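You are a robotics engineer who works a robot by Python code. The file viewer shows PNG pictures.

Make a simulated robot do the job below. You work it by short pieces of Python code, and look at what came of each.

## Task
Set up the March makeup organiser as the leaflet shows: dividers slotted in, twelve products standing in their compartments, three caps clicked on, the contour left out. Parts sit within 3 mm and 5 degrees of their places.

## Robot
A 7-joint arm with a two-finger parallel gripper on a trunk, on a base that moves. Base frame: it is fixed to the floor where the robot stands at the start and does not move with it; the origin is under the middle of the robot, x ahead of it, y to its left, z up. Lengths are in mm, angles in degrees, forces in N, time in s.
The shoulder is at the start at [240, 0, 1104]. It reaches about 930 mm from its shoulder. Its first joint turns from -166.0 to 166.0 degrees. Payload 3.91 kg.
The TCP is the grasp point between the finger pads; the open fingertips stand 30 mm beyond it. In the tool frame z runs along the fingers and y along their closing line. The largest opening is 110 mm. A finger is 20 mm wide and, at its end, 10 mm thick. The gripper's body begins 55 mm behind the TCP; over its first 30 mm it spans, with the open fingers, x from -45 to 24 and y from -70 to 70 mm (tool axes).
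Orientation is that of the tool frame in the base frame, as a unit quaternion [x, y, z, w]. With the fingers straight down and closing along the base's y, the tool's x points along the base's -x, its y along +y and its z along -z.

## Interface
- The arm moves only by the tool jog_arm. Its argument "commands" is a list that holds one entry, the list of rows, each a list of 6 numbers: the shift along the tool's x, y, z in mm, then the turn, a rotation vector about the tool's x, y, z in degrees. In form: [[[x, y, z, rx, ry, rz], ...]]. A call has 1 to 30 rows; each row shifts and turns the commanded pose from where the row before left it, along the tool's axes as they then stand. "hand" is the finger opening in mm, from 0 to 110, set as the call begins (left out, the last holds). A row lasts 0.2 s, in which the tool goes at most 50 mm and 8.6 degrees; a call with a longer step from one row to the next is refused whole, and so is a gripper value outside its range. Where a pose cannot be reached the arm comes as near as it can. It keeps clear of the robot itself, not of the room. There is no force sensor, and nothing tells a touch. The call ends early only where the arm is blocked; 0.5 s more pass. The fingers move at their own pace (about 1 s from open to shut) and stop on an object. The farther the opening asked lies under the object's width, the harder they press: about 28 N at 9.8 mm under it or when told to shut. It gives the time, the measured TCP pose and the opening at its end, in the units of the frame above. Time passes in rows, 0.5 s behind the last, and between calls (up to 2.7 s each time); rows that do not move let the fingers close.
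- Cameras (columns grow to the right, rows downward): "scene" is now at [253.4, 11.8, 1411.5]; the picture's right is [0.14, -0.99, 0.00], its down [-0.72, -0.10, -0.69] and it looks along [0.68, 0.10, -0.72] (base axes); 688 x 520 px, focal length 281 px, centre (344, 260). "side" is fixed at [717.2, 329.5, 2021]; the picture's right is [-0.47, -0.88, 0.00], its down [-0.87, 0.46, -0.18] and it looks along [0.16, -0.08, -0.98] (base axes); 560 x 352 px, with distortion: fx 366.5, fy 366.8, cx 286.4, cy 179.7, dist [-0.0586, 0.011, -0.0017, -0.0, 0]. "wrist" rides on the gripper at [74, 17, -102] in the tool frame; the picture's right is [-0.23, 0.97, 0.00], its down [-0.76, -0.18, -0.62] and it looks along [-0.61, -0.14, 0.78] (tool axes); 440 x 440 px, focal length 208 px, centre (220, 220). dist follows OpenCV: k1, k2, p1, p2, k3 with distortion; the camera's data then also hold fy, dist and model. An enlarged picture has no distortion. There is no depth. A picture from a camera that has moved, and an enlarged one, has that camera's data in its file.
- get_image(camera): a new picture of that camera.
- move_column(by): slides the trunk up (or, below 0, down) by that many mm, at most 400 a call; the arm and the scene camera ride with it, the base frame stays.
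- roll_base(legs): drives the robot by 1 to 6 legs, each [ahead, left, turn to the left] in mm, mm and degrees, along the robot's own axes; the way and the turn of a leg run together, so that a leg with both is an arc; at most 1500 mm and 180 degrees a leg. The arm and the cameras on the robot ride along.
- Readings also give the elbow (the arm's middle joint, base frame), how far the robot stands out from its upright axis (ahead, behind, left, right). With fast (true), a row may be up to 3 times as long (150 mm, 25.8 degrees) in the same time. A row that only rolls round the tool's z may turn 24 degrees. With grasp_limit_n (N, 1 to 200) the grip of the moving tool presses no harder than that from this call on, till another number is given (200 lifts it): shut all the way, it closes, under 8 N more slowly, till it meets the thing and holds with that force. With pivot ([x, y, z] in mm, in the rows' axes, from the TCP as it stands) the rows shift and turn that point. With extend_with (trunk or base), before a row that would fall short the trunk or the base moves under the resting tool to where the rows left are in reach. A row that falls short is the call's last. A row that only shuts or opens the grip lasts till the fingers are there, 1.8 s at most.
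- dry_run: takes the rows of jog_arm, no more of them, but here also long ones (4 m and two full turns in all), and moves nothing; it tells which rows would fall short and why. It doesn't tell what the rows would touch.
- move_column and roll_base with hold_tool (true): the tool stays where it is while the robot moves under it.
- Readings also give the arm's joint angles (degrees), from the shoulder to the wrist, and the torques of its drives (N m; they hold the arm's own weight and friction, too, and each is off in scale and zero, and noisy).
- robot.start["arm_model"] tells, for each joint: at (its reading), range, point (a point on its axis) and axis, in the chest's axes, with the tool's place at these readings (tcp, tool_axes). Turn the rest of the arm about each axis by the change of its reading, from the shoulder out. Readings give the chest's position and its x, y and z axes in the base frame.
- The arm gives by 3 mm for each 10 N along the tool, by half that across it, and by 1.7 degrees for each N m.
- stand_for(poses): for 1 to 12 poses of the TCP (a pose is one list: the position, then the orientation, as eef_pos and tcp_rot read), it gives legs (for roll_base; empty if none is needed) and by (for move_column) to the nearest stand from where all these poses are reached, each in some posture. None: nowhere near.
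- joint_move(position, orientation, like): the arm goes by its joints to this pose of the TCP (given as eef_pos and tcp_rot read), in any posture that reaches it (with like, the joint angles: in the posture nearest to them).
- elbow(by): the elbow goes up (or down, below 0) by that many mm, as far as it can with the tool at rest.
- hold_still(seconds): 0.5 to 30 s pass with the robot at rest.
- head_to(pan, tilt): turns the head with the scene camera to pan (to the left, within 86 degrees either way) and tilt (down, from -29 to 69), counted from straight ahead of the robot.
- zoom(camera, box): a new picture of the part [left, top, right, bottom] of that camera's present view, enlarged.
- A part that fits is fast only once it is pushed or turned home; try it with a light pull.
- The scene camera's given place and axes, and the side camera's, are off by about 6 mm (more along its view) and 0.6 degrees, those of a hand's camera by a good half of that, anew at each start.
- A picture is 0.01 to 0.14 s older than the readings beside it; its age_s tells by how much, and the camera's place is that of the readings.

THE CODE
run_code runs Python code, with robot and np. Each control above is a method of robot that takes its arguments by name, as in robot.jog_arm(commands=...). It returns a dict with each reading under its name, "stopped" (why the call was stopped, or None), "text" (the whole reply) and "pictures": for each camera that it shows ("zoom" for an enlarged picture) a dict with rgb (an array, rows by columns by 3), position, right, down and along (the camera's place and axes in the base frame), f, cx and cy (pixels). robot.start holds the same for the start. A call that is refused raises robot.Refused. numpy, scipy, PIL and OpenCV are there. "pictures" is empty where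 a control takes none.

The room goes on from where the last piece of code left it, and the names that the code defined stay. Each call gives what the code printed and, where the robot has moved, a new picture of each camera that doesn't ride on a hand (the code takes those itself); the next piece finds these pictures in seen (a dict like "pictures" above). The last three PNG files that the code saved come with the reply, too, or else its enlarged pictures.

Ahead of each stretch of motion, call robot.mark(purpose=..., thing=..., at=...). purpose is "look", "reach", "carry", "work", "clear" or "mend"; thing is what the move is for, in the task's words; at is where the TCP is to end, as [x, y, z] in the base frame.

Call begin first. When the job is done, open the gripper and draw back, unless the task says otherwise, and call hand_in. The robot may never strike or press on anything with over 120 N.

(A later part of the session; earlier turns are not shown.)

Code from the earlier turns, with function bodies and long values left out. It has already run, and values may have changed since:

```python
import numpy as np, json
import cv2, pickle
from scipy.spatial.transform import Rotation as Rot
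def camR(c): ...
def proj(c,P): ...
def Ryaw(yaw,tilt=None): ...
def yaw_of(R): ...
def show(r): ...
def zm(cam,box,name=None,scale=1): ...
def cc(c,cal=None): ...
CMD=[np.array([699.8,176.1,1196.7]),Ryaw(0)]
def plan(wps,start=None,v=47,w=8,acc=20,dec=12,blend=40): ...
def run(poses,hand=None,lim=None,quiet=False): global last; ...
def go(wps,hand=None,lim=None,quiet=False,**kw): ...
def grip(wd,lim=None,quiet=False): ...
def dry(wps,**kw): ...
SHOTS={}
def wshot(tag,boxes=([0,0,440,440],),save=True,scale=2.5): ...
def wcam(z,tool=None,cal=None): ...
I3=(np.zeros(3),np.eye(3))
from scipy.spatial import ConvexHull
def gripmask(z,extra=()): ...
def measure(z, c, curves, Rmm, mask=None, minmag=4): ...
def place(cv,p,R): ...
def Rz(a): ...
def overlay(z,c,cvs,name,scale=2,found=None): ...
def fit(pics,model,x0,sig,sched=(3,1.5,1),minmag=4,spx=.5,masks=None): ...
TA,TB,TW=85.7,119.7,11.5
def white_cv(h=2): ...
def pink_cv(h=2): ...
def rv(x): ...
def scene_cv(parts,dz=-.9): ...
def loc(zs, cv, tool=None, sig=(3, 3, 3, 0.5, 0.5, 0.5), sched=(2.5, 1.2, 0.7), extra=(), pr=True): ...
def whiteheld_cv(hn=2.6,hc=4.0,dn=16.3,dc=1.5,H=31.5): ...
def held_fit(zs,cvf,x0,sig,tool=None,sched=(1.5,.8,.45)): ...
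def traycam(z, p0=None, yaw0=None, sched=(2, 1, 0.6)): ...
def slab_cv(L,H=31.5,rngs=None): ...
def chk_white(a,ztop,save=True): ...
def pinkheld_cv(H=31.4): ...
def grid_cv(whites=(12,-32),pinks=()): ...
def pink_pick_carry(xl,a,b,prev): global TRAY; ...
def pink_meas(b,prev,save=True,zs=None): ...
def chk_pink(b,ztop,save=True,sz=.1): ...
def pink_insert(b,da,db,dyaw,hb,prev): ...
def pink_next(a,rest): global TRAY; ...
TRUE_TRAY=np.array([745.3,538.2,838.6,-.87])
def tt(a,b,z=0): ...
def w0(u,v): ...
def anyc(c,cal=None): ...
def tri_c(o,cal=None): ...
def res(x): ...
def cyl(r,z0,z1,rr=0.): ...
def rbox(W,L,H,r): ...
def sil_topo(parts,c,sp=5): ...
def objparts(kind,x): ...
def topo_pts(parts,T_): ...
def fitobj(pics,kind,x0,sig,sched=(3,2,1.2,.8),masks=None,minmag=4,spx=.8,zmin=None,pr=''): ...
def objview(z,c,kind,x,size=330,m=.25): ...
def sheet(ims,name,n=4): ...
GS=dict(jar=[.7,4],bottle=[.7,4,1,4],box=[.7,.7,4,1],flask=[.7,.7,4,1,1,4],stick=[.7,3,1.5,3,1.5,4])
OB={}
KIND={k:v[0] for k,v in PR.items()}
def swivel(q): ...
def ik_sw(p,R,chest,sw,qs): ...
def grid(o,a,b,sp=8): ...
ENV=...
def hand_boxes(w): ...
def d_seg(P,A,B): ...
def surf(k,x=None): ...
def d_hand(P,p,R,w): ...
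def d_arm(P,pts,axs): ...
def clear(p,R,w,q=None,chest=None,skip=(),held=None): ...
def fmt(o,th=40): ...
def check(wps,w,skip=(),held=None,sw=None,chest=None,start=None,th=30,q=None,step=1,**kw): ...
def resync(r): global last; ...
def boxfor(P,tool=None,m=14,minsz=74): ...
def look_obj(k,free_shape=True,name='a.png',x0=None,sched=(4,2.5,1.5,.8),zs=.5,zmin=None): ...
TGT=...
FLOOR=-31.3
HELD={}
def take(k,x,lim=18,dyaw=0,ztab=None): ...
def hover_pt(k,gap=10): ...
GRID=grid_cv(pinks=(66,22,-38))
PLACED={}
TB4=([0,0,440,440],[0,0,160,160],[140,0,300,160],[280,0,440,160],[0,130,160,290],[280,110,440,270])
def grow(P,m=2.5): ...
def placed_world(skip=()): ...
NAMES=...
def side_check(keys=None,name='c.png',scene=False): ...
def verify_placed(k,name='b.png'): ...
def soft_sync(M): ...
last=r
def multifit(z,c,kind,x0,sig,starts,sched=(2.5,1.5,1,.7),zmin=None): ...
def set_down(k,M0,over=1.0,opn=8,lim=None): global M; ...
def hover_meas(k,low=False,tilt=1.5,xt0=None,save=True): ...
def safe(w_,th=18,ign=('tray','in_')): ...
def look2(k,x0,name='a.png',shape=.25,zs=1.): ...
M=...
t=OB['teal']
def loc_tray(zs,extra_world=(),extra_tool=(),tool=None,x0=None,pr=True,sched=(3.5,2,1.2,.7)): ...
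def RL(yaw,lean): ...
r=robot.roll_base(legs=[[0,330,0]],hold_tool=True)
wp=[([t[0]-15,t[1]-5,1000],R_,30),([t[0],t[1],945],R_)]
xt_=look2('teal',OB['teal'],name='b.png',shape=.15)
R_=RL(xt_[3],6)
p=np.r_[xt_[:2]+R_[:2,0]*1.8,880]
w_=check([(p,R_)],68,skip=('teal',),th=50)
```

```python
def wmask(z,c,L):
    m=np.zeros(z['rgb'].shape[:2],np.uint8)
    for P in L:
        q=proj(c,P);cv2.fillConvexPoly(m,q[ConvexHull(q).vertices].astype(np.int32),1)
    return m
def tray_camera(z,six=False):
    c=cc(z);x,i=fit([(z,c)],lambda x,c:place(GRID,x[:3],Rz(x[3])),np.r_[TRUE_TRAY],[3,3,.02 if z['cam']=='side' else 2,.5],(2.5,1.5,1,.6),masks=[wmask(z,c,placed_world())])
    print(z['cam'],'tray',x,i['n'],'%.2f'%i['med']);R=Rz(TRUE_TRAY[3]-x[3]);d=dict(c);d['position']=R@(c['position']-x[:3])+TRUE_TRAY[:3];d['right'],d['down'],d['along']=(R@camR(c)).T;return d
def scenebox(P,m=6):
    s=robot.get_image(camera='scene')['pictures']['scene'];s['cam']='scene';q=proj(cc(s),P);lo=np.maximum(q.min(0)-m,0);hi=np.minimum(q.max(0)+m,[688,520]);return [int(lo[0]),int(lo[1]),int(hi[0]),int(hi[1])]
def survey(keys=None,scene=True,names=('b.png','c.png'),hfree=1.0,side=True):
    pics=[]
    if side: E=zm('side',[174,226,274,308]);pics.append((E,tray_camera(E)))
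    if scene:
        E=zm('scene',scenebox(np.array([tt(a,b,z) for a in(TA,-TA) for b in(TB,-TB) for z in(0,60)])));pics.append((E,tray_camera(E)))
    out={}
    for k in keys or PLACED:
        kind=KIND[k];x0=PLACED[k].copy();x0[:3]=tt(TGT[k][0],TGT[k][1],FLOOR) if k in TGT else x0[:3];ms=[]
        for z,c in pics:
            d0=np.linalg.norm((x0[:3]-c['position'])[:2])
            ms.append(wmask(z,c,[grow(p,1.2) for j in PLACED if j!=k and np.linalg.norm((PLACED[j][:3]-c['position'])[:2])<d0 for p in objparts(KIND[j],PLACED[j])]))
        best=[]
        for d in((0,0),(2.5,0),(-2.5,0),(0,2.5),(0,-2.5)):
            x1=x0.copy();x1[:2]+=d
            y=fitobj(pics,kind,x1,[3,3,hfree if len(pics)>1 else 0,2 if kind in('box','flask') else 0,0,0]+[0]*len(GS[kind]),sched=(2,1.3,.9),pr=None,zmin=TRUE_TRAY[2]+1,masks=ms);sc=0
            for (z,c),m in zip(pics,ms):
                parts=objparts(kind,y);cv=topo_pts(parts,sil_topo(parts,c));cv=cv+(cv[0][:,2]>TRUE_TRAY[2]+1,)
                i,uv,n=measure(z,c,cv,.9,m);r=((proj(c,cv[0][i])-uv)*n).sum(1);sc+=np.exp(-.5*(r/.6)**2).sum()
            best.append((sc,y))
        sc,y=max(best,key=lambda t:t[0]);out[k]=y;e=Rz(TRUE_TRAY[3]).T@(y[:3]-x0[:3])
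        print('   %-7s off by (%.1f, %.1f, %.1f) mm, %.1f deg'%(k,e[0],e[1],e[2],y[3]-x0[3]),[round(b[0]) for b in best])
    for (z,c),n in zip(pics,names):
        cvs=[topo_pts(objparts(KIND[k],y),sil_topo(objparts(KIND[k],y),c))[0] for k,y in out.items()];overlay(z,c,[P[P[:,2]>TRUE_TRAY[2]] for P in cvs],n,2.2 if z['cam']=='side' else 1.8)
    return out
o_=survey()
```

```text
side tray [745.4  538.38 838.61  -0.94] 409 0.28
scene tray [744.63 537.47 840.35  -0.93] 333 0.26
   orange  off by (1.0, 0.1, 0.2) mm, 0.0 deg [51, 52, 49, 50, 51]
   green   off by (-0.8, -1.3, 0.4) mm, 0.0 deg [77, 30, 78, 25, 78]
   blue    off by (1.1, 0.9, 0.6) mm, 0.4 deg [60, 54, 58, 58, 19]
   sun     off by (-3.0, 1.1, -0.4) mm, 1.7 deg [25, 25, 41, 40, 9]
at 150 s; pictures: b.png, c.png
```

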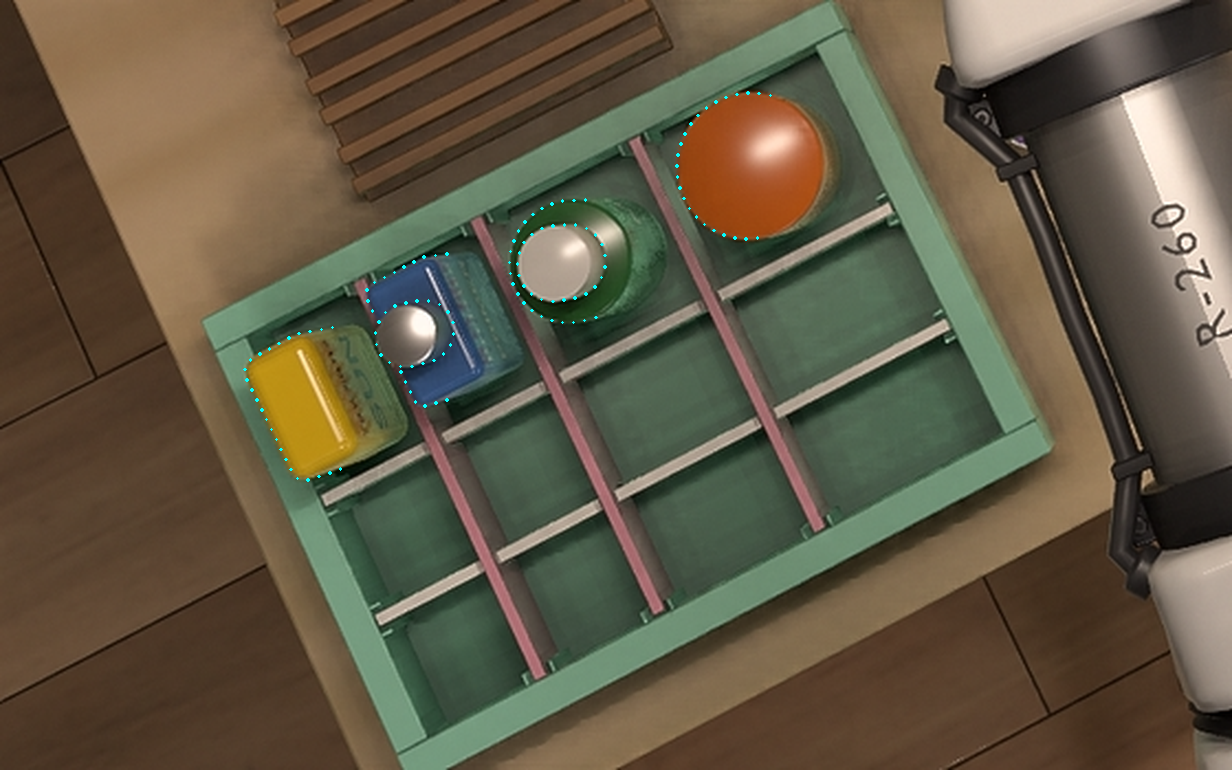

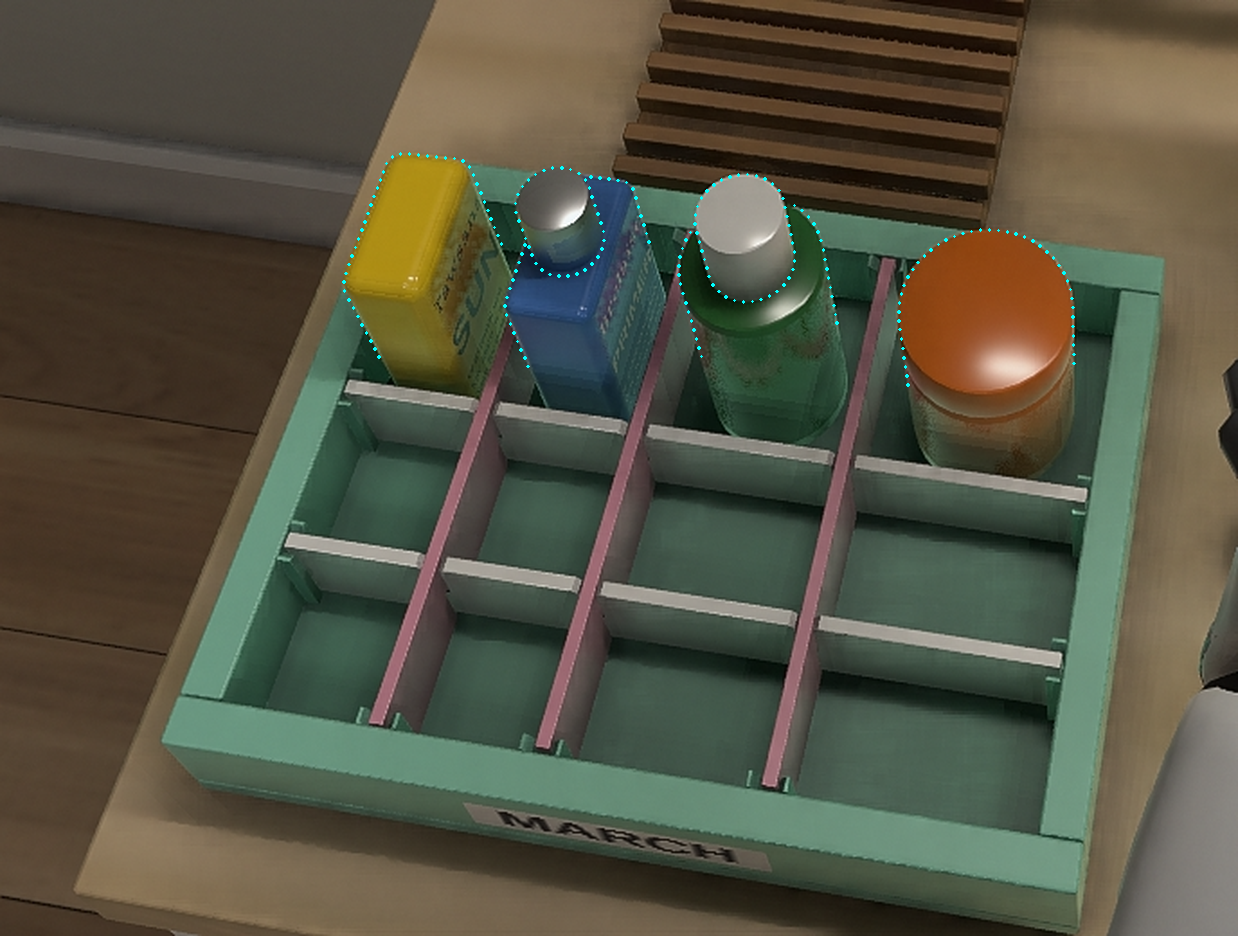

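```python
ims=[]
for key in [k for k in SHOTS if k.startswith(('hov_sun','ver_sun'))]:
    zs=SHOTS[key];tool=zs[0]['cmd'];pm,Rm=zs[0]['meas'];z=zs[-1];c=wcam(z,tool)
    x0=OB['sun'].copy();x0[:3]=tool[0]+[0,0,-86];x0[3]=yaw_of(tool[1]);x0[4:6]=0
    B=multifit(z,c,'box',x0,[2,2,1,1,.5,.5,0,0,0,0],[(0,0),(2,0),(-2,0),(-4,0)],zmin=x0[2]+20);x=B[0][1]
    xt,Rt=loc_tray(zs[:-1],placed_world(['sun']),[(grow(p)-tool[0])@tool[1] for p in objparts('box',x)],tool=tool)
    print(key,'cmd',tool[0],'meas-cmd',pm-tool[0],'obj-tool',x[:3]-tool[0],x[3:6],[round(b[0]) for b in B],'tool in tray',Rt.T@(tool[0]-xt[:3]),'obj in tray',Rt.T@(x[:3]-xt[:3]))
    ims.append(overlay(zs[0],wcam(zs[0],tool),[place(GRID,xt[:3],Rt),topo_pts(objparts('box',x),sil_topo(objparts('box',x),c))[0][::2]],None,2.4).crop((150,180,760,720)))
sheet(ims,'a.png',2)
```

```text
tray seen [741.87 538.68 836.65  -0.01   0.64  -1.03] n 293 med 0.21 inl 0.96 vs reading [-1.38 -1.3  -1.63]
hov_sun_38 cmd [790.63 625.52 935.1 ] meas-cmd [ 2.57 -2.22  0.4 ] obj-tool [ -0.08  -0.07 -85.56] [-91.38   0.11   0.03] [23, 22, 22, 19] tool in tray [46.09 87.66 99.01] obj in tray [46.97 87.63 13.45]
tray seen [745.47 539.03 836.32  -0.17   0.54  -0.95] n 219 med 0.24 inl 0.98 vs reading [-0.89 -1.54 -1.83]
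hov_sun_39 cmd [787.93 626.45 894.84] meas-cmd [-1.33 -2.95  0.56] obj-tool [ -0.1   -0.19 -85.64] [-90.9    0.05  -0.12] [22, 22, 22, 21] tool in tray [40.46 87.93 59.18] obj in tray [ 41.16  88.01 -26.46]
tray seen [746.09 538.84 836.25  -0.17   0.54  -0.93] n 206 med 0.22 inl 0.98 vs reading [-0.67 -0.48 -0.54]
ver_sun_40 cmd [788.52 626.8  890.73] meas-cmd [-1.82 -1.4   2.27] obj-tool [  0.5   -0.07 -86.44] [-90.62   0.02  -0.1 ] [30, 29, 29, 22] tool in tray [40.49 88.46 55.14] obj in tray [ 41.81  88.67 -31.29]
at 150 s; pictures: a.png
```

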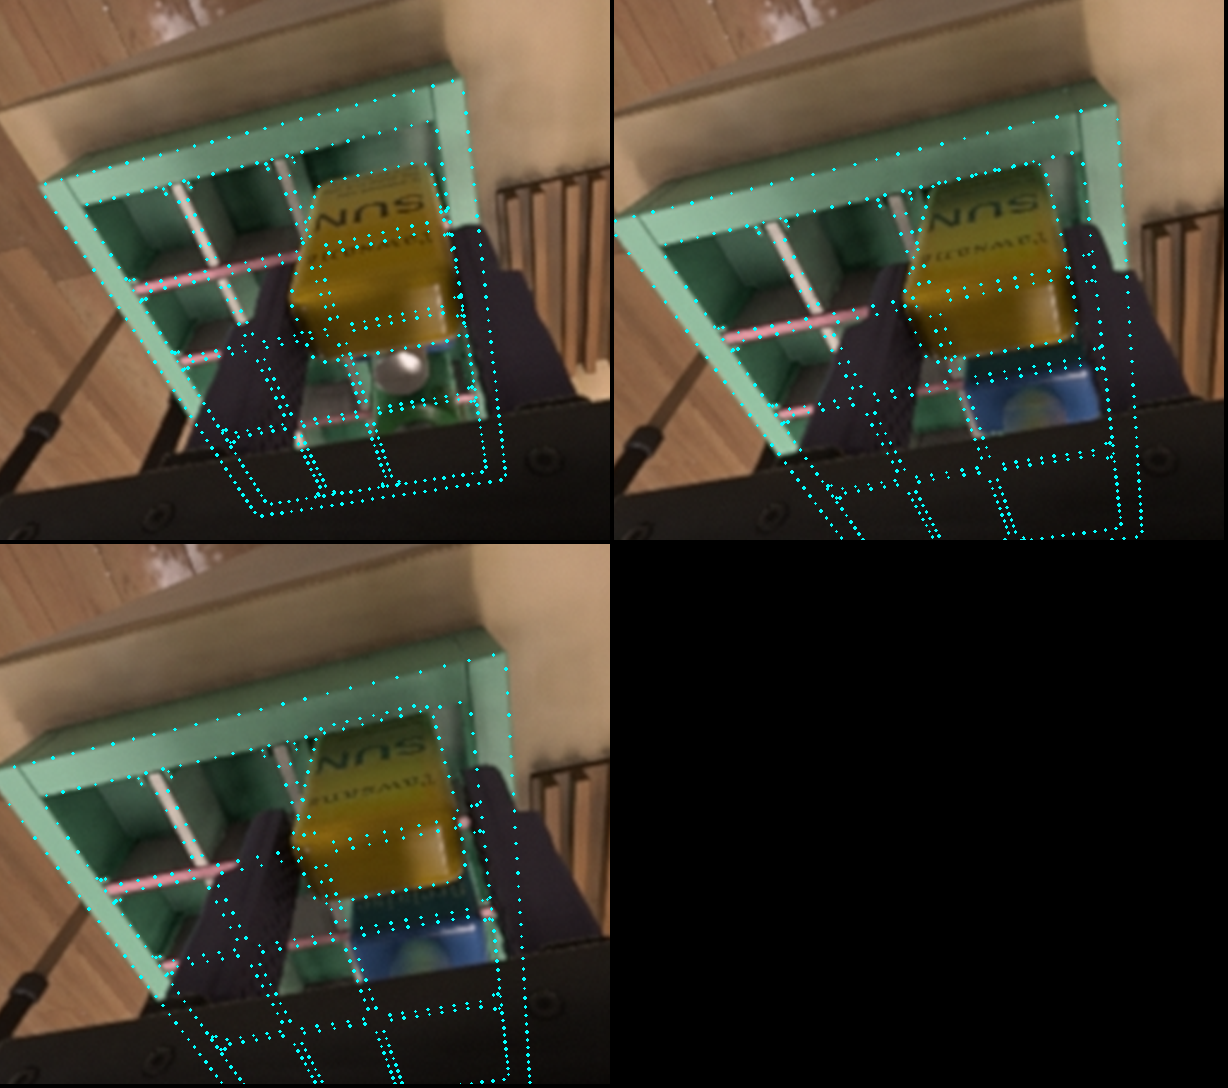

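```python
PLACED.update({k:v.copy() for k,v in o_.items()})
for k in PLACED: PLACED[k][2]=TRUE_TRAY[2]+FLOOR;ENV['in_'+k]=surf(k,PLACED[k])
s_=PLACED['sun']
wp=[([1050,600,985],RL(5,4),50),([s_[0]+15,s_[1],975],-90,20),([s_[0],s_[1],945],-90,10),([s_[0],s_[1],893],-90)]
w_=check(wp,58,th=40)
if safe(w_):
    robot.mark(purpose='mend',thing=NAMES['sun'],at=[float(v) for v in tt(44,88,54).round()])
    go(wp,hand=58)
    zs=wshot('mend_sun',list(TB4)+[boxfor(np.vstack(objparts('box',s_)),m=18)],save=False);z=zs[-1];c=wcam(z,CMD)
    xt,Rt=loc_tray(zs[:-1],placed_world())
    x0=s_.copy();x0[:3]+=xt[:3]-TRUE_TRAY[:3]
    B=multifit(z,c,'box',x0,[2,2,.5,1,0,0,0,0,0,0],[(0,0),(2,0),(-2,0)],zmin=x0[2]+20);x=B[0][1]
    print('obj-tool',x[:3]-CMD[0],x[3],'in tray',Rt.T@(x[:3]-xt[:3]),[round(b[0]) for b in B]);objview(z,c,'box',x,560,.15).save('a.png')
```

```text
21 rows; sw 4 ikerr 0.0 qmin [  15.   90. -100.   65.  -96.   82. -161.] qmax [ 25.  95. -89. 126. -85.  89.  13.] {'hand-in_sun': 7, 'hand-in_blue': 23, 'hand-tray': 24, 'hand-wall': 30, 'arm-leaflet': 32, 'arm-wall': 34}
t 154.9 p [788.  626.5 892.9] yaw -90.16 tilt [ 0.08 -0.08] w 58.3 stopped None
   q [21.5, 95.6, -103.2, 125.4, -93.1, 76.0, 13.3] elbow [834.4, 281.2, 1185.3] base [247.5, 384.8, -0.2] chest [387.8, 382.2, 1158.5] tq [-0.26, 14.26, 7.72, -0.07, 0.07, -0.07, 0.05]
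   meas-cmd [ 0.36 -0.19 -0.1 ] [ 0.08 -0.08 -0.16]
tray seen [745.1  537.09 838.36  -0.09   0.49  -0.8 ] n 191 med 0.20 inl 0.97 vs reading [ 0.09 -1.26 -0.32]
obj-tool [  0.12  -1.64 -86.3 ] -90.35988222850303 in tray [ 41.7   88.6  -31.17] [36, 35, 35]
at 155 s; pictures: scene, side, a.png
```

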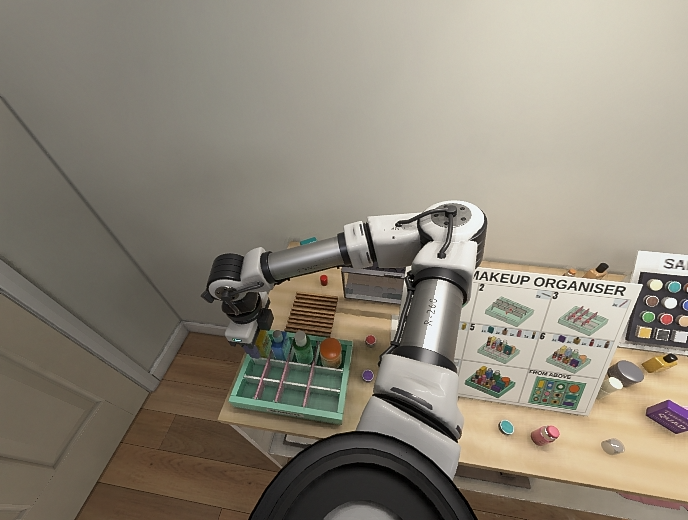

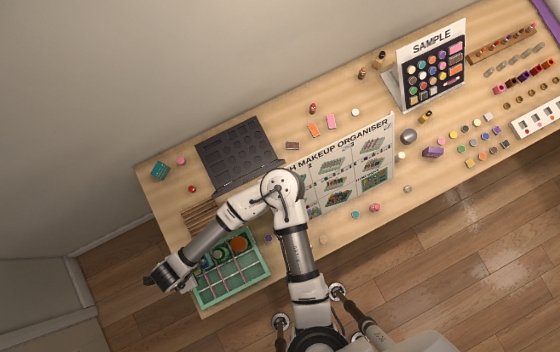

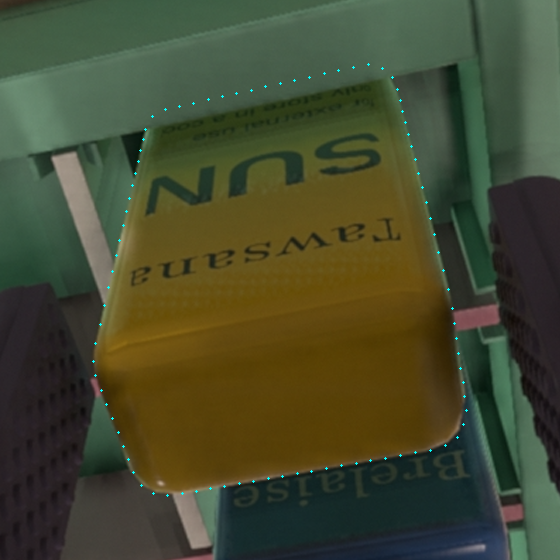

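```python
grip(0,quiet=True);p=CMD[0].copy();d=Rz(-.87)@[2.8,-.9,0]
run([(p+[0,0,3],Ryaw(-90.3)),(p+d+[0,0,3],Ryaw(-90.8))],quiet=True)
def where(k,x0,zoff=20):
    kind=KIND[k];zs=wshot('wh_%d'%len(SHOTS),list(TB4)+[boxfor(np.vstack(objparts(kind,x0)),m=18)],save=False);z=zs[-1];c=wcam(z,CMD)
    B=multifit(z,c,kind,x0,[2,2,.5,1 if kind in('box','flask') else 0,0,0]+[0]*len(GS[kind]),[(0,0),(2,0),(-2,0),(0,2),(0,-2)],zmin=x0[2]+zoff);x=B[0][1]
    xt,Rt=loc_tray(zs[:-1],placed_world([k])+[grow(p) for p in objparts(kind,x)])
    print('obj-tool',x[:3]-CMD[0],'yaw',x[3]-xt[5],'in tray',Rt.T@(x[:3]-xt[:3]),[round(b[0]) for b in B]);objview(z,c,kind,x,560,.15).save('a.png');return x,xt,Rt
x0=x.copy();x0[:3]+=d+[0,0,3];x0[3]=-90.8
x,xt,Rt=where('sun',x0)
o2=survey(['sun'],hfree=2.5)
```

```text
tray seen [744.02 537.08 838.05  -0.16   0.49  -0.93] n 222 med 0.20 inl 0.97 vs reading [ 0.06  0.28 -1.19]
obj-tool [ -0.06  -1.49 -86.54] yaw -89.88074211230243 in tray [ 45.17  88.01 -27.94] [25, 25, 25, 25, 25]
side tray [745.34 538.37 838.6   -0.94] 352 0.28
scene tray [744.57 537.56 840.42  -0.92] 317 0.24
   sun     off by (-1.0, -0.2, 0.9) mm, -0.7 deg [28, 17, 30, 20, 11]
at 157 s; pictures: scene, side, a.png, b.png, c.png
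```

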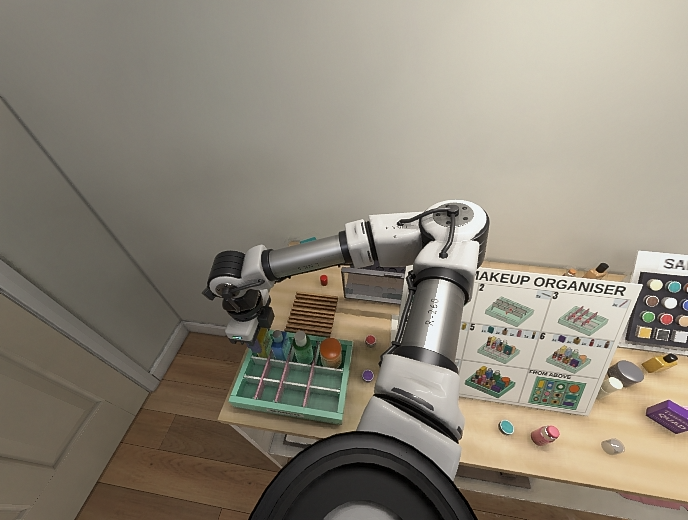

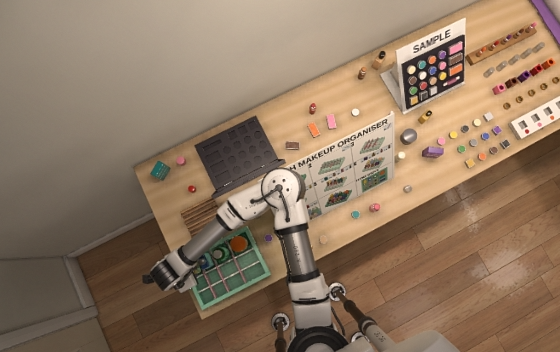

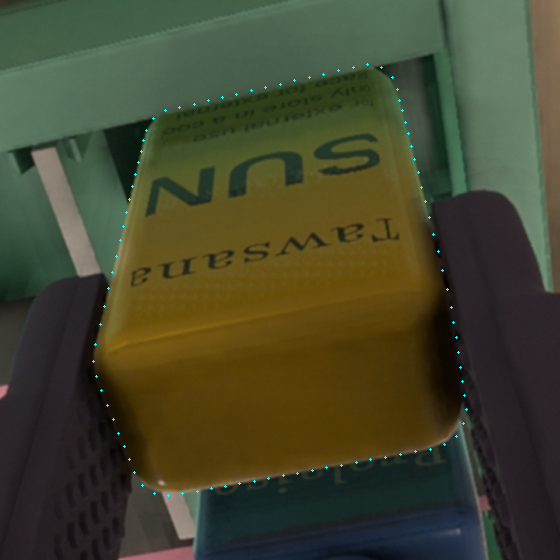

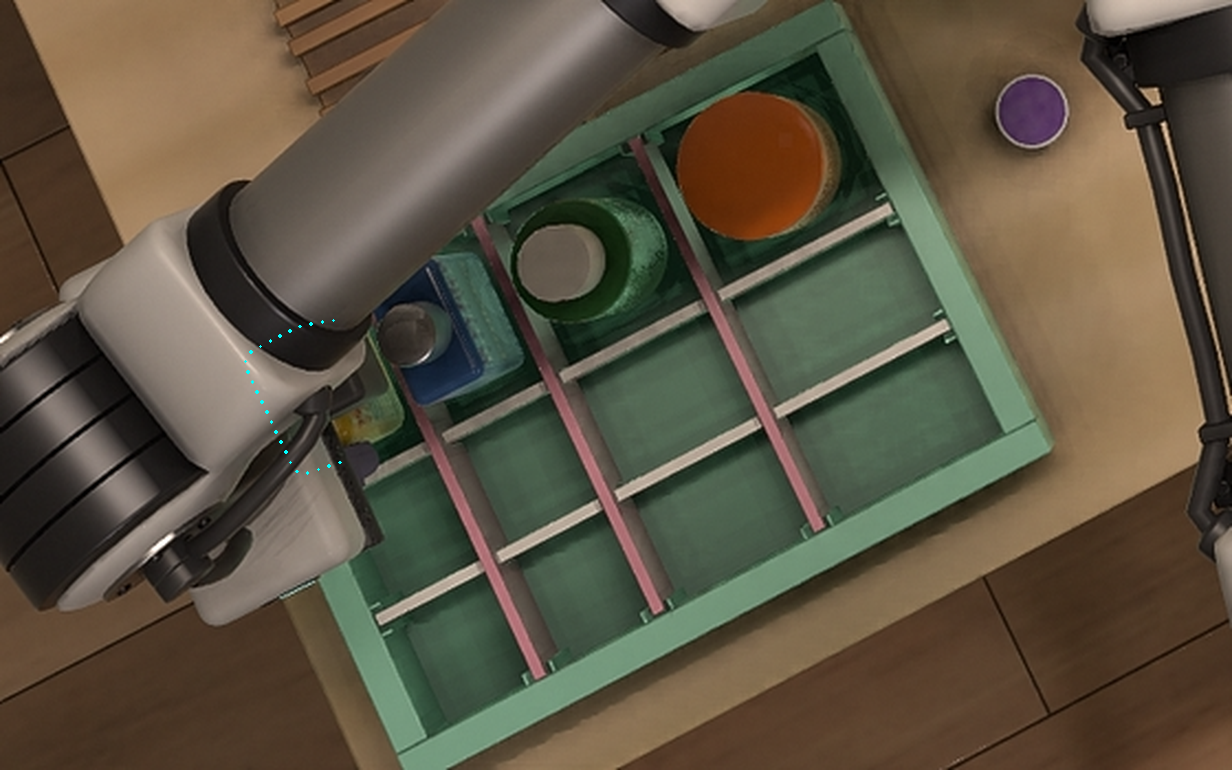

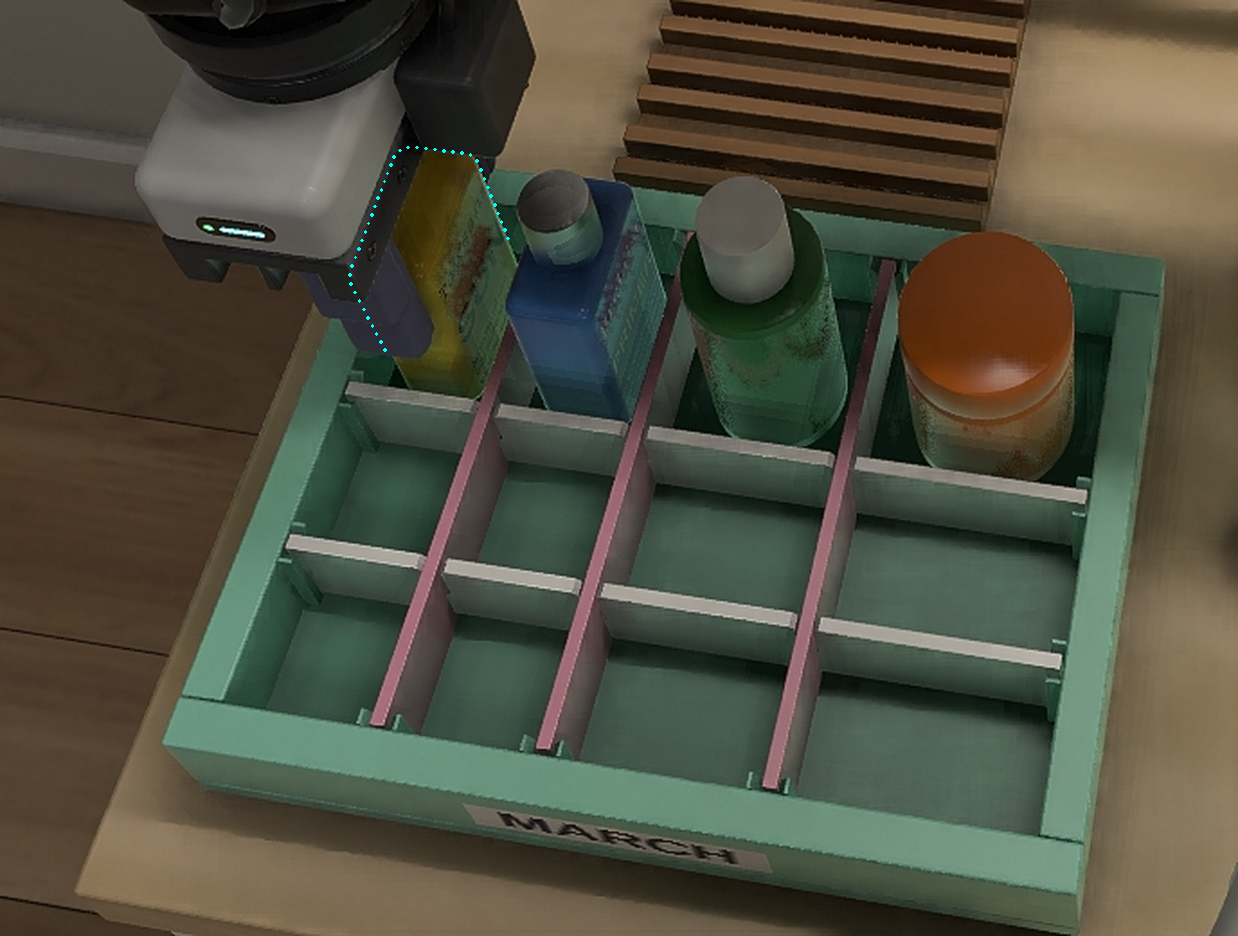

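```python
p=CMD[0].copy();run([(p+[-.2,-.1,-2.5],CMD[1].copy()),(p+[-.3,-.2,-4.3],CMD[1].copy())],quiet=True)
robot.mark(purpose='clear',thing=NAMES['sun'],at=[790,626,975]);grip(53,quiet=True)
PLACED['sun'][:3]=tt(44,88,FLOOR);PLACED['sun'][3]=-90.87;ENV['in_sun']=surf('sun',PLACED['sun'])
R_=RL(33.5,6);p=np.r_[t[:2]+R_[:2,0]*1.8,945]
wp=[(CMD[0]+[0,0,85],yaw_of(CMD[1]),25),(p+[-40,0,35],RL(25,6),30),(p,R_)]
w_=check(wp,53,th=40)
if safe(w_):
    robot.mark(purpose='reach',thing=NAMES['teal'],at=[1124,587,880])
    ps=plan(wp);run(ps[:4],quiet=True) if False else None
    go(wp,hand=None);print('swivel',swivel(last['joint angles']))
    o_=survey()
    check([(p+[0,0,-65],R_)],68,skip=('teal',),th=50)
```

```text
21 rows; sw 11 ikerr 0.0 qmin [  14.   95. -102.   65.  -92.   77. -164.] qmax [ 26. 101. -92. 126. -82.  83.  13.] {'hand-in_sun': 4, 'hand-in_blue': 21, 'hand-wall': 26, 'arm-wall': 31, 'hand-tray': 34, 'hand-teal': 39}
t 162.5 p [1123.4  586.8  946.1] yaw 33.53 tilt [ 3.29 -4.98] w 53.4 stopped None
   q [13.9, 91.8, -94.5, 63.9, -88.1, 81.0, -164.1] elbow [842.0, 322.5, 1169.1] base [247.5, 384.8, -0.2] chest [387.9, 382.3, 1158.5] tq [0.13, 21.88, 7.23, -1.05, -0.12, -0.22, -0.02]
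   meas-cmd [0.48 0.39 1.1 ] [-0.01  0.01  0.03]
swivel 4.803706103075404
side tray [745.4  538.38 838.61  -0.94] 422 0.28
scene tray [744.66 537.52 840.24  -0.94] 329 0.26
   orange  off by (1.0, 0.1, 0.2) mm, 0.0 deg [51, 52, 50, 51, 51]
   green   off by (-0.8, -1.3, 0.4) mm, 0.0 deg [79, 30, 79, 24, 76]
   blue    off by (1.1, 0.9, 0.6) mm, 0.1 deg [61, 58, 59, 63, 60]
   sun     off by (-0.6, -0.1, -0.4) mm, 1.5 deg [41, 38, 41, 36, 42]
5 rows; sw 5 ikerr 0.0 qmin [  14.   87.  -98.   63.  -91.   76. -164.] qmax [  15.   91.  -95.   64.  -88.   80. -164.] {'arm-leaflet': 12, 'hand-wall': 26, 'hand-pinkcap': 29, 'arm-wall': 31}
at 163 s; pictures: scene, side, b.png, c.png
```

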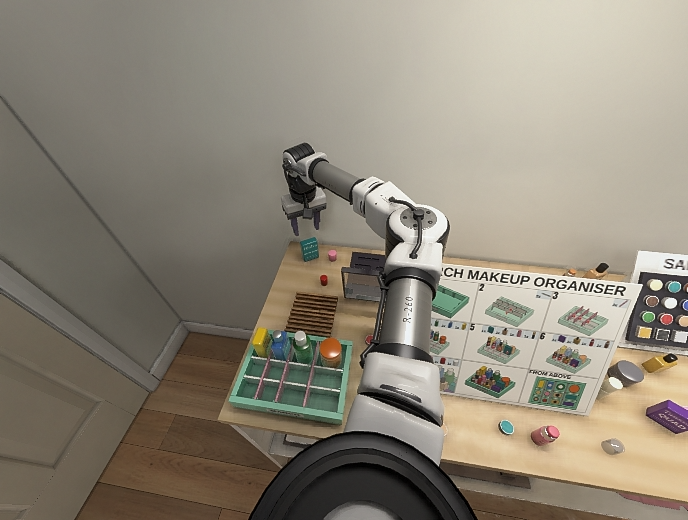

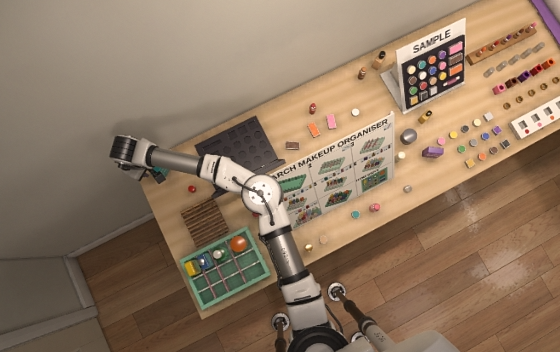

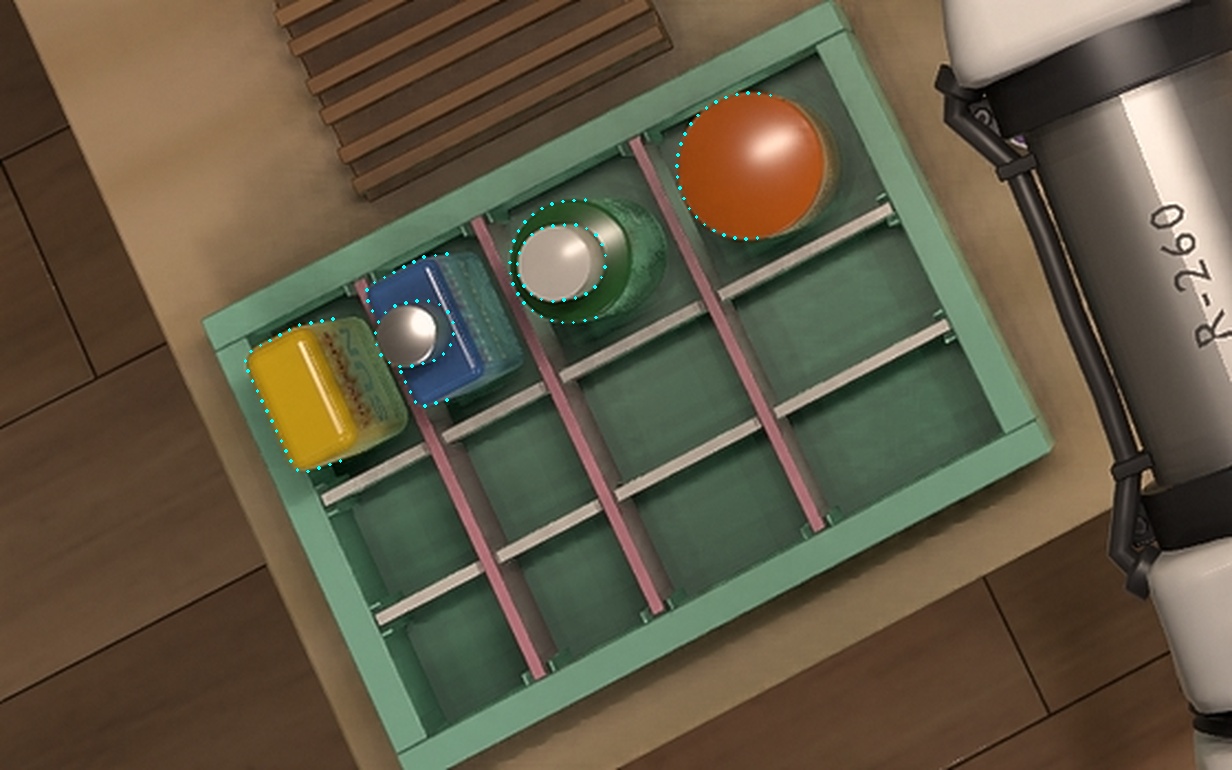

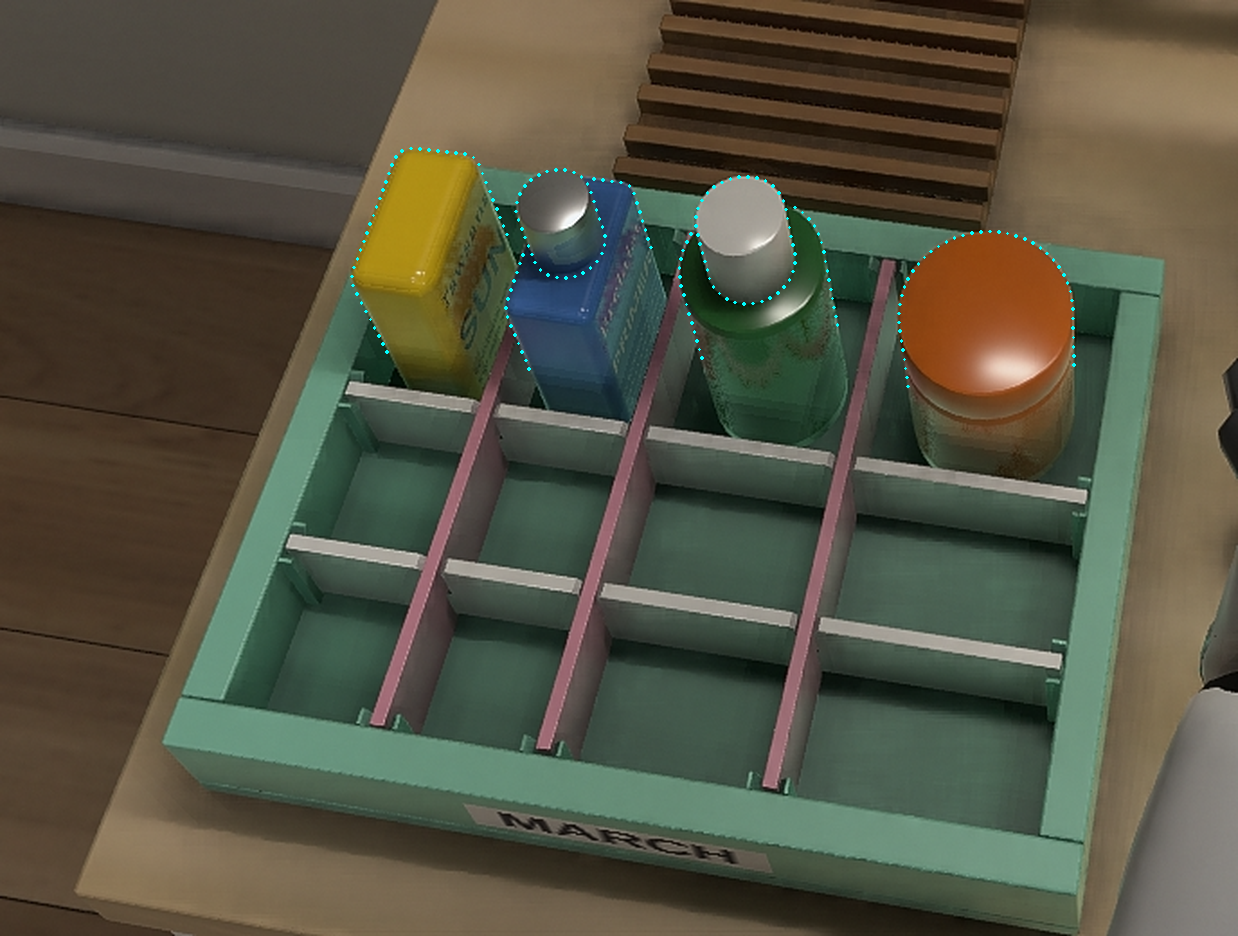

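```python
for k,v in o_.items(): PLACED[k][:2]=v[:2];ENV['in_'+k]=surf(k,PLACED[k])
r=robot.elbow(by=50);last=r;show(r);print('swivel',swivel(r['joint angles']))
wp=[(p+[0,0,-66],R_)];w_=check(wp,68,skip=('teal',),th=50);assert safe(w_,20)
go(wp,hand=68,acc=8);x=look2('teal',OB['teal'],shape=.1,name='b.png')
xx=x.copy();xx[:2]+=R_[:2,0]*1.8
assert np.linalg.norm(xx[:2]-CMD[0][:2])<3.5
def take(k,x,off=(0,0),lim=None):
    p=np.r_[x[:2]+np.array(off),CMD[0][2]]
    if np.linalg.norm(p-CMD[0])>.8: run([(p,CMD[1].copy())],quiet=True)
    grip(0,lim=lim,quiet=True);print('grip width',last['gripper_width'])
    xx=x.copy();xx[:2]=CMD[0][:2]-np.array(off);zt=(x[2]+799.7-(last['eef_pos'][2]-CMD[0][2])*.8)/2
    HELD.clear();HELD.update(k=k,off=CMD[1].T@(xx[:3]-CMD[0]),dyaw=x[3]-yaw_of(CMD[1]),drop=CMD[0][2]-zt,cloud=(surf(k,xx)-CMD[0])@CMD[1],w=last['gripper_width'],zvis=x[2]-CMD[0][2])
    ENV.pop(k,None)
def hover_pt(k,gap,R): return tt(TGT[k][0],TGT[k][1],gap+HELD['drop'])-np.r_[(R@HELD['off'])[:2],0]
take('teal',x,off=R_[:2,0]*1.8);HELD['dyaw']=0
R2=RL(-.87,6);h=hover_pt('teal',12,R2)
wp=[(CMD[0]+[-5,0,135],R_,50),([900,540,1035],RL(15,6),80),(h+[0,0,100],R2,30),(h,R2)]
w_=check(wp,52,held=HELD['cloud'],th=50);dry(wp+[(h+[0,0,-43],R2)])
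```

```text
t 163.5 p [1123.   587.1  946.1] yaw 33.28 tilt [ 3.31 -5.1 ] w 53.4 stopped None
   q [12.1, 101.0, -109.3, 64.1, -72.8, 72.1, -165.4] elbow [840.6, 334.9, 1213.9] base [247.5, 384.8, -0.2] chest [386.7, 381.7, 1154.0] tq [0.62, 21.64, 6.81, -3.67, -0.02, -0.13, -0.06]
swivel 22.13629670830294
5 rows; sw 22 ikerr 0.0 qmin [  12.   96. -112.   63.  -76.   67. -166.] qmax [  13.  101. -110.   64.  -73.   72. -165.] {'hand-wall': 26, 'hand-pinkcap': 28, 'arm-wall': 30}
t 165.0 p [1121.9  585.8  879.6] yaw 33.28 tilt [ 3.31 -5.1 ] w 68.3 stopped None
   q [11.3, 95.6, -111.8, 62.9, -76.2, 67.6, -165.1] elbow [848.6, 338.7, 1176.7] base [247.5, 384.8, -0.2] chest [386.7, 381.6, 1154.1] tq [-0.32, 21.95, 6.5, -2.89, -0.1, -0.25, -0.06]
   meas-cmd [-1.02 -0.61  0.6 ] [ 0.03 -0.09 -0.22]
teal [1125.3   586.59  797.97   33.94    0.      0.     23.96   51.71   74.98    3.77] score [65, 64, 64, 64, 64] obj-tool [  2.38   0.18 -81.03]
grip width 51.2
17 rows; sw 22 ikerr 0.0 qmin [  12.   96. -111.   63.  -96.   68. -165.] qmax [ 60. 115. -79. 153. -71.  76. -79.] {'held-tray': 14, 'held-in_orange': 19, 'hand-wall': 25, 'arm-wall': 30, 'held-pinkcap': 31, 'hand-in_green': 34, 'hand-pinkcap': 38, 'held-in_green': 39, 'hand-in_orange': 39}
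18 rows
would fall short: row 13, 14, 15, 16 (row 13: joint 4 at its end (1 is at the shoulder); short by 21.0 mm and 2.0 degrees; the last pose is in reach with the trunk moved by -200.0 mm; with extend_with the robot looks for a place from which the rows are in reach)
at 167 s; pictures: scene, side, b.png
```

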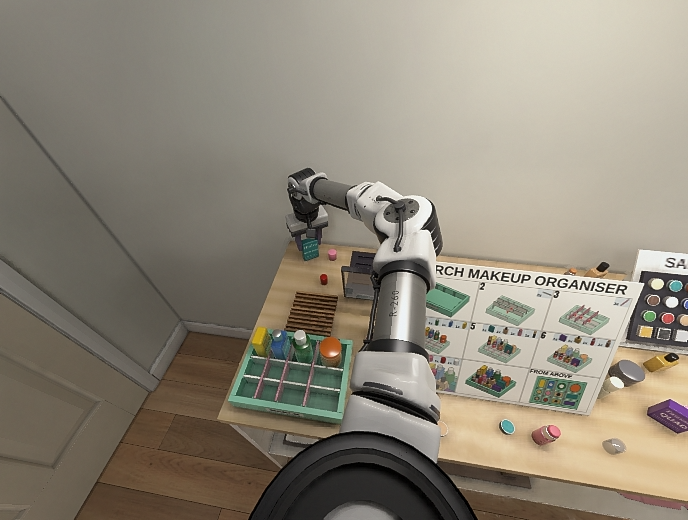

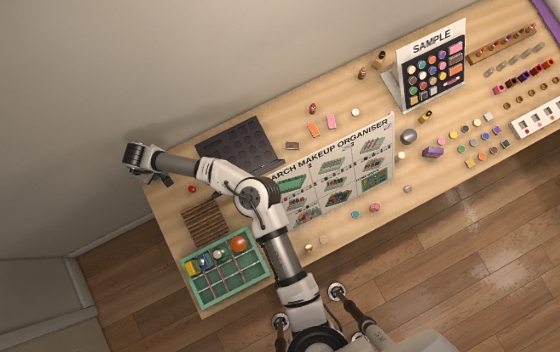

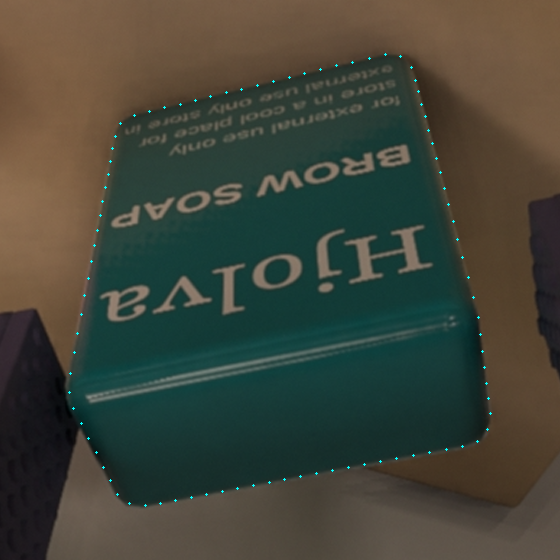

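```python
robot.mark(purpose='carry',thing=NAMES['teal'],at=[float(v) for v in tt(-10,-74,FLOOR+HELD['drop']).round()])
wp=[(CMD[0]+[-5,0,135],R_,50),([930,540,1030],RL(15,6),80),([800,478,1030],R2)]
w_=check(wp,52,held=HELD['cloud'],th=50);assert safe(w_,20)
for by in(300,200,100,0,-70):
    ch=np.array([387,by,1156.]);q,e=ik_sw([800,478,1030],R2,ch,0,[30,100,-90,110,-80,85,-80]);print(by,q.round(),fmt(clear([800,478,1030],R2,52,q,ch),80))
go(wp,acc=14)
r=robot.roll_base(legs=[[-3,-455,0]],hold_tool=True);resync(r);print('swivel',swivel(r['joint angles']))
wp=[(h+[0,0,75],R2,30),(h,R2)]
w_=check(wp,52,held=HELD['cloud'],th=50);check(wp+[(h+[0,0,-43],R2)],60,th=50)
```

```text
13 rows; sw 22 ikerr 0.0 qmin [  12.   96. -111.   63.  -76.   68. -165.] qmax [ 56. 115. -83. 139. -71.  76. -95.] {'hand-wall': 25, 'arm-wall': 30, 'held-pinkcap': 31, 'held-in_green': 38, 'hand-pinkcap': 39, 'hand-lid': 44, 'held-lid': 46}
300 [ 36.  95. -78. 133. -84.  96. -81.] {}
200 [ 18.  95. -80. 122. -86.  97. -75.] {'arm-leaflet': 66}
100 [  2.  95. -83. 107. -88.  97. -73.] {'arm-leaflet': 64}
0 [-14.  96. -84.  88. -90.  97. -77.] {'arm-leaflet': 72}
-70 [-26.  96. -86.  71. -92.  97. -82.] {}
t 170.2 p [ 799.9  477.5 1028.6] yaw -0.69 tilt [-0.15 -6.18] w 51.2 stopped None
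   q [53.7, 107.0, -81.4, 139.4, -78.6, 82.3, -92.9] elbow [720.4, 123.1, 1269.0] base [247.5, 384.8, -0.2] chest [386.7, 381.4, 1159.0] tq [-0.61, 10.95, 6.19, -3.48, -0.01, -0.01, -0.07]
   meas-cmd [-0.1 -0.5 -1.4] [-0.08 -0.19  0.18]
t 179.3 p [ 798.7  492.6 1027.9] yaw -0.69 tilt [-0.15 -5.95] w 50.9 stopped None
   q [-27.5, 103.9, -98.3, 69.4, -80.1, 88.0, -83.8] elbow [778.2, 134.4, 1240.8] base [245.0, -53.8, -0.4] chest [381.1, -58.2, 1159.4] tq [0.1, 21.77, 7.46, -2.65, -0.18, -0.19, 0.02]
   resync [ 799.39  493.29 1028.1 ] -0.6918410751332901 cam-eef [2.3  2.29 0.66]
swivel 14.728652916883478
7 rows; sw 15 ikerr 0.0 qmin [ -26.   98. -103.   72.  -87.   80.  -82.] qmax [-24. 104. -98.  87. -80.  88. -69.] {'held-tray': 14, 'held-in_orange': 19, 'held-in_green': 27, 'hand-in_green': 34, 'hand-in_orange': 39}
8 rows; sw 15 ikerr 0.0 qmin [ -26.   95. -105.   72.  -90.   77.  -82.] qmax [-24. 104. -98.  87. -80.  88. -68.] {'hand-tray': 18, 'hand-in_green': 29, 'hand-in_orange': 29}
at 179 s; pictures: scene, side
```

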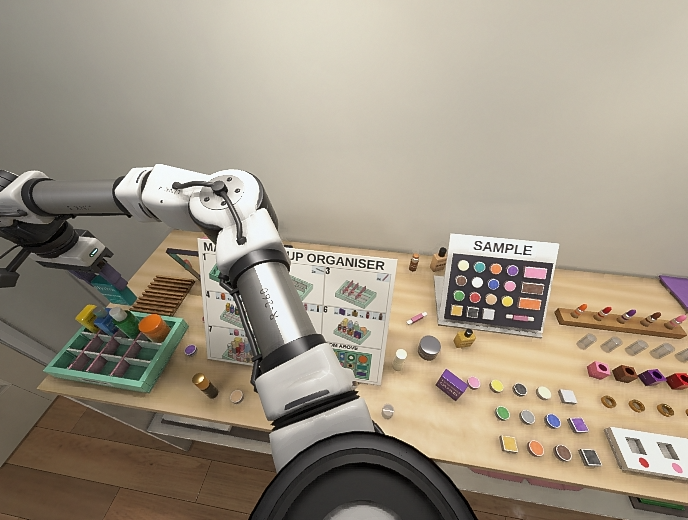

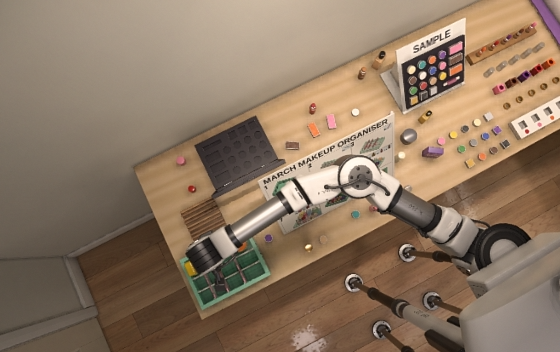

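```python
def inhand(k,name='b.png'):
    kind=KIND[k];x0=OB[k].copy();x0[:3]=CMD[0]+CMD[1]@HELD['off'];x0[2]=CMD[0][2]+HELD['zvis'];x0[3]=yaw_of(CMD[1])+HELD['dyaw'];x0[4:6]=0
    z=wshot('ih%d'%len(SHOTS),[boxfor(np.vstack(objparts(kind,x0)),m=20)],save=False)[0];c=wcam(z,CMD);ex=CMD[1][:,0]
    B=multifit(z,c,kind,x0,[2,2,2,2*(kind in('box','flask')),1.5,1.5]+[0]*len(GS[kind]),[(0,0,0),(0,0,-2.5),(0,0,-5),(0,0,-8),tuple(2*ex),tuple(-2*ex)]);x=B[0][1]
    print('in hand',(x-x0)[:6],[round(b[0]) for b in B]);objview(z,c,kind,x,500,.12).save(name);return x-x0
d=inhand('teal')
if abs(d[2])<4:
    go(wp);M=hover_meas('teal')
```

```text
in hand [-0.09  0.19 -5.22  0.8  -0.04  0.18] [51, 50, 50, 49, 32, 30]
at 179 s; pictures: b.png
```

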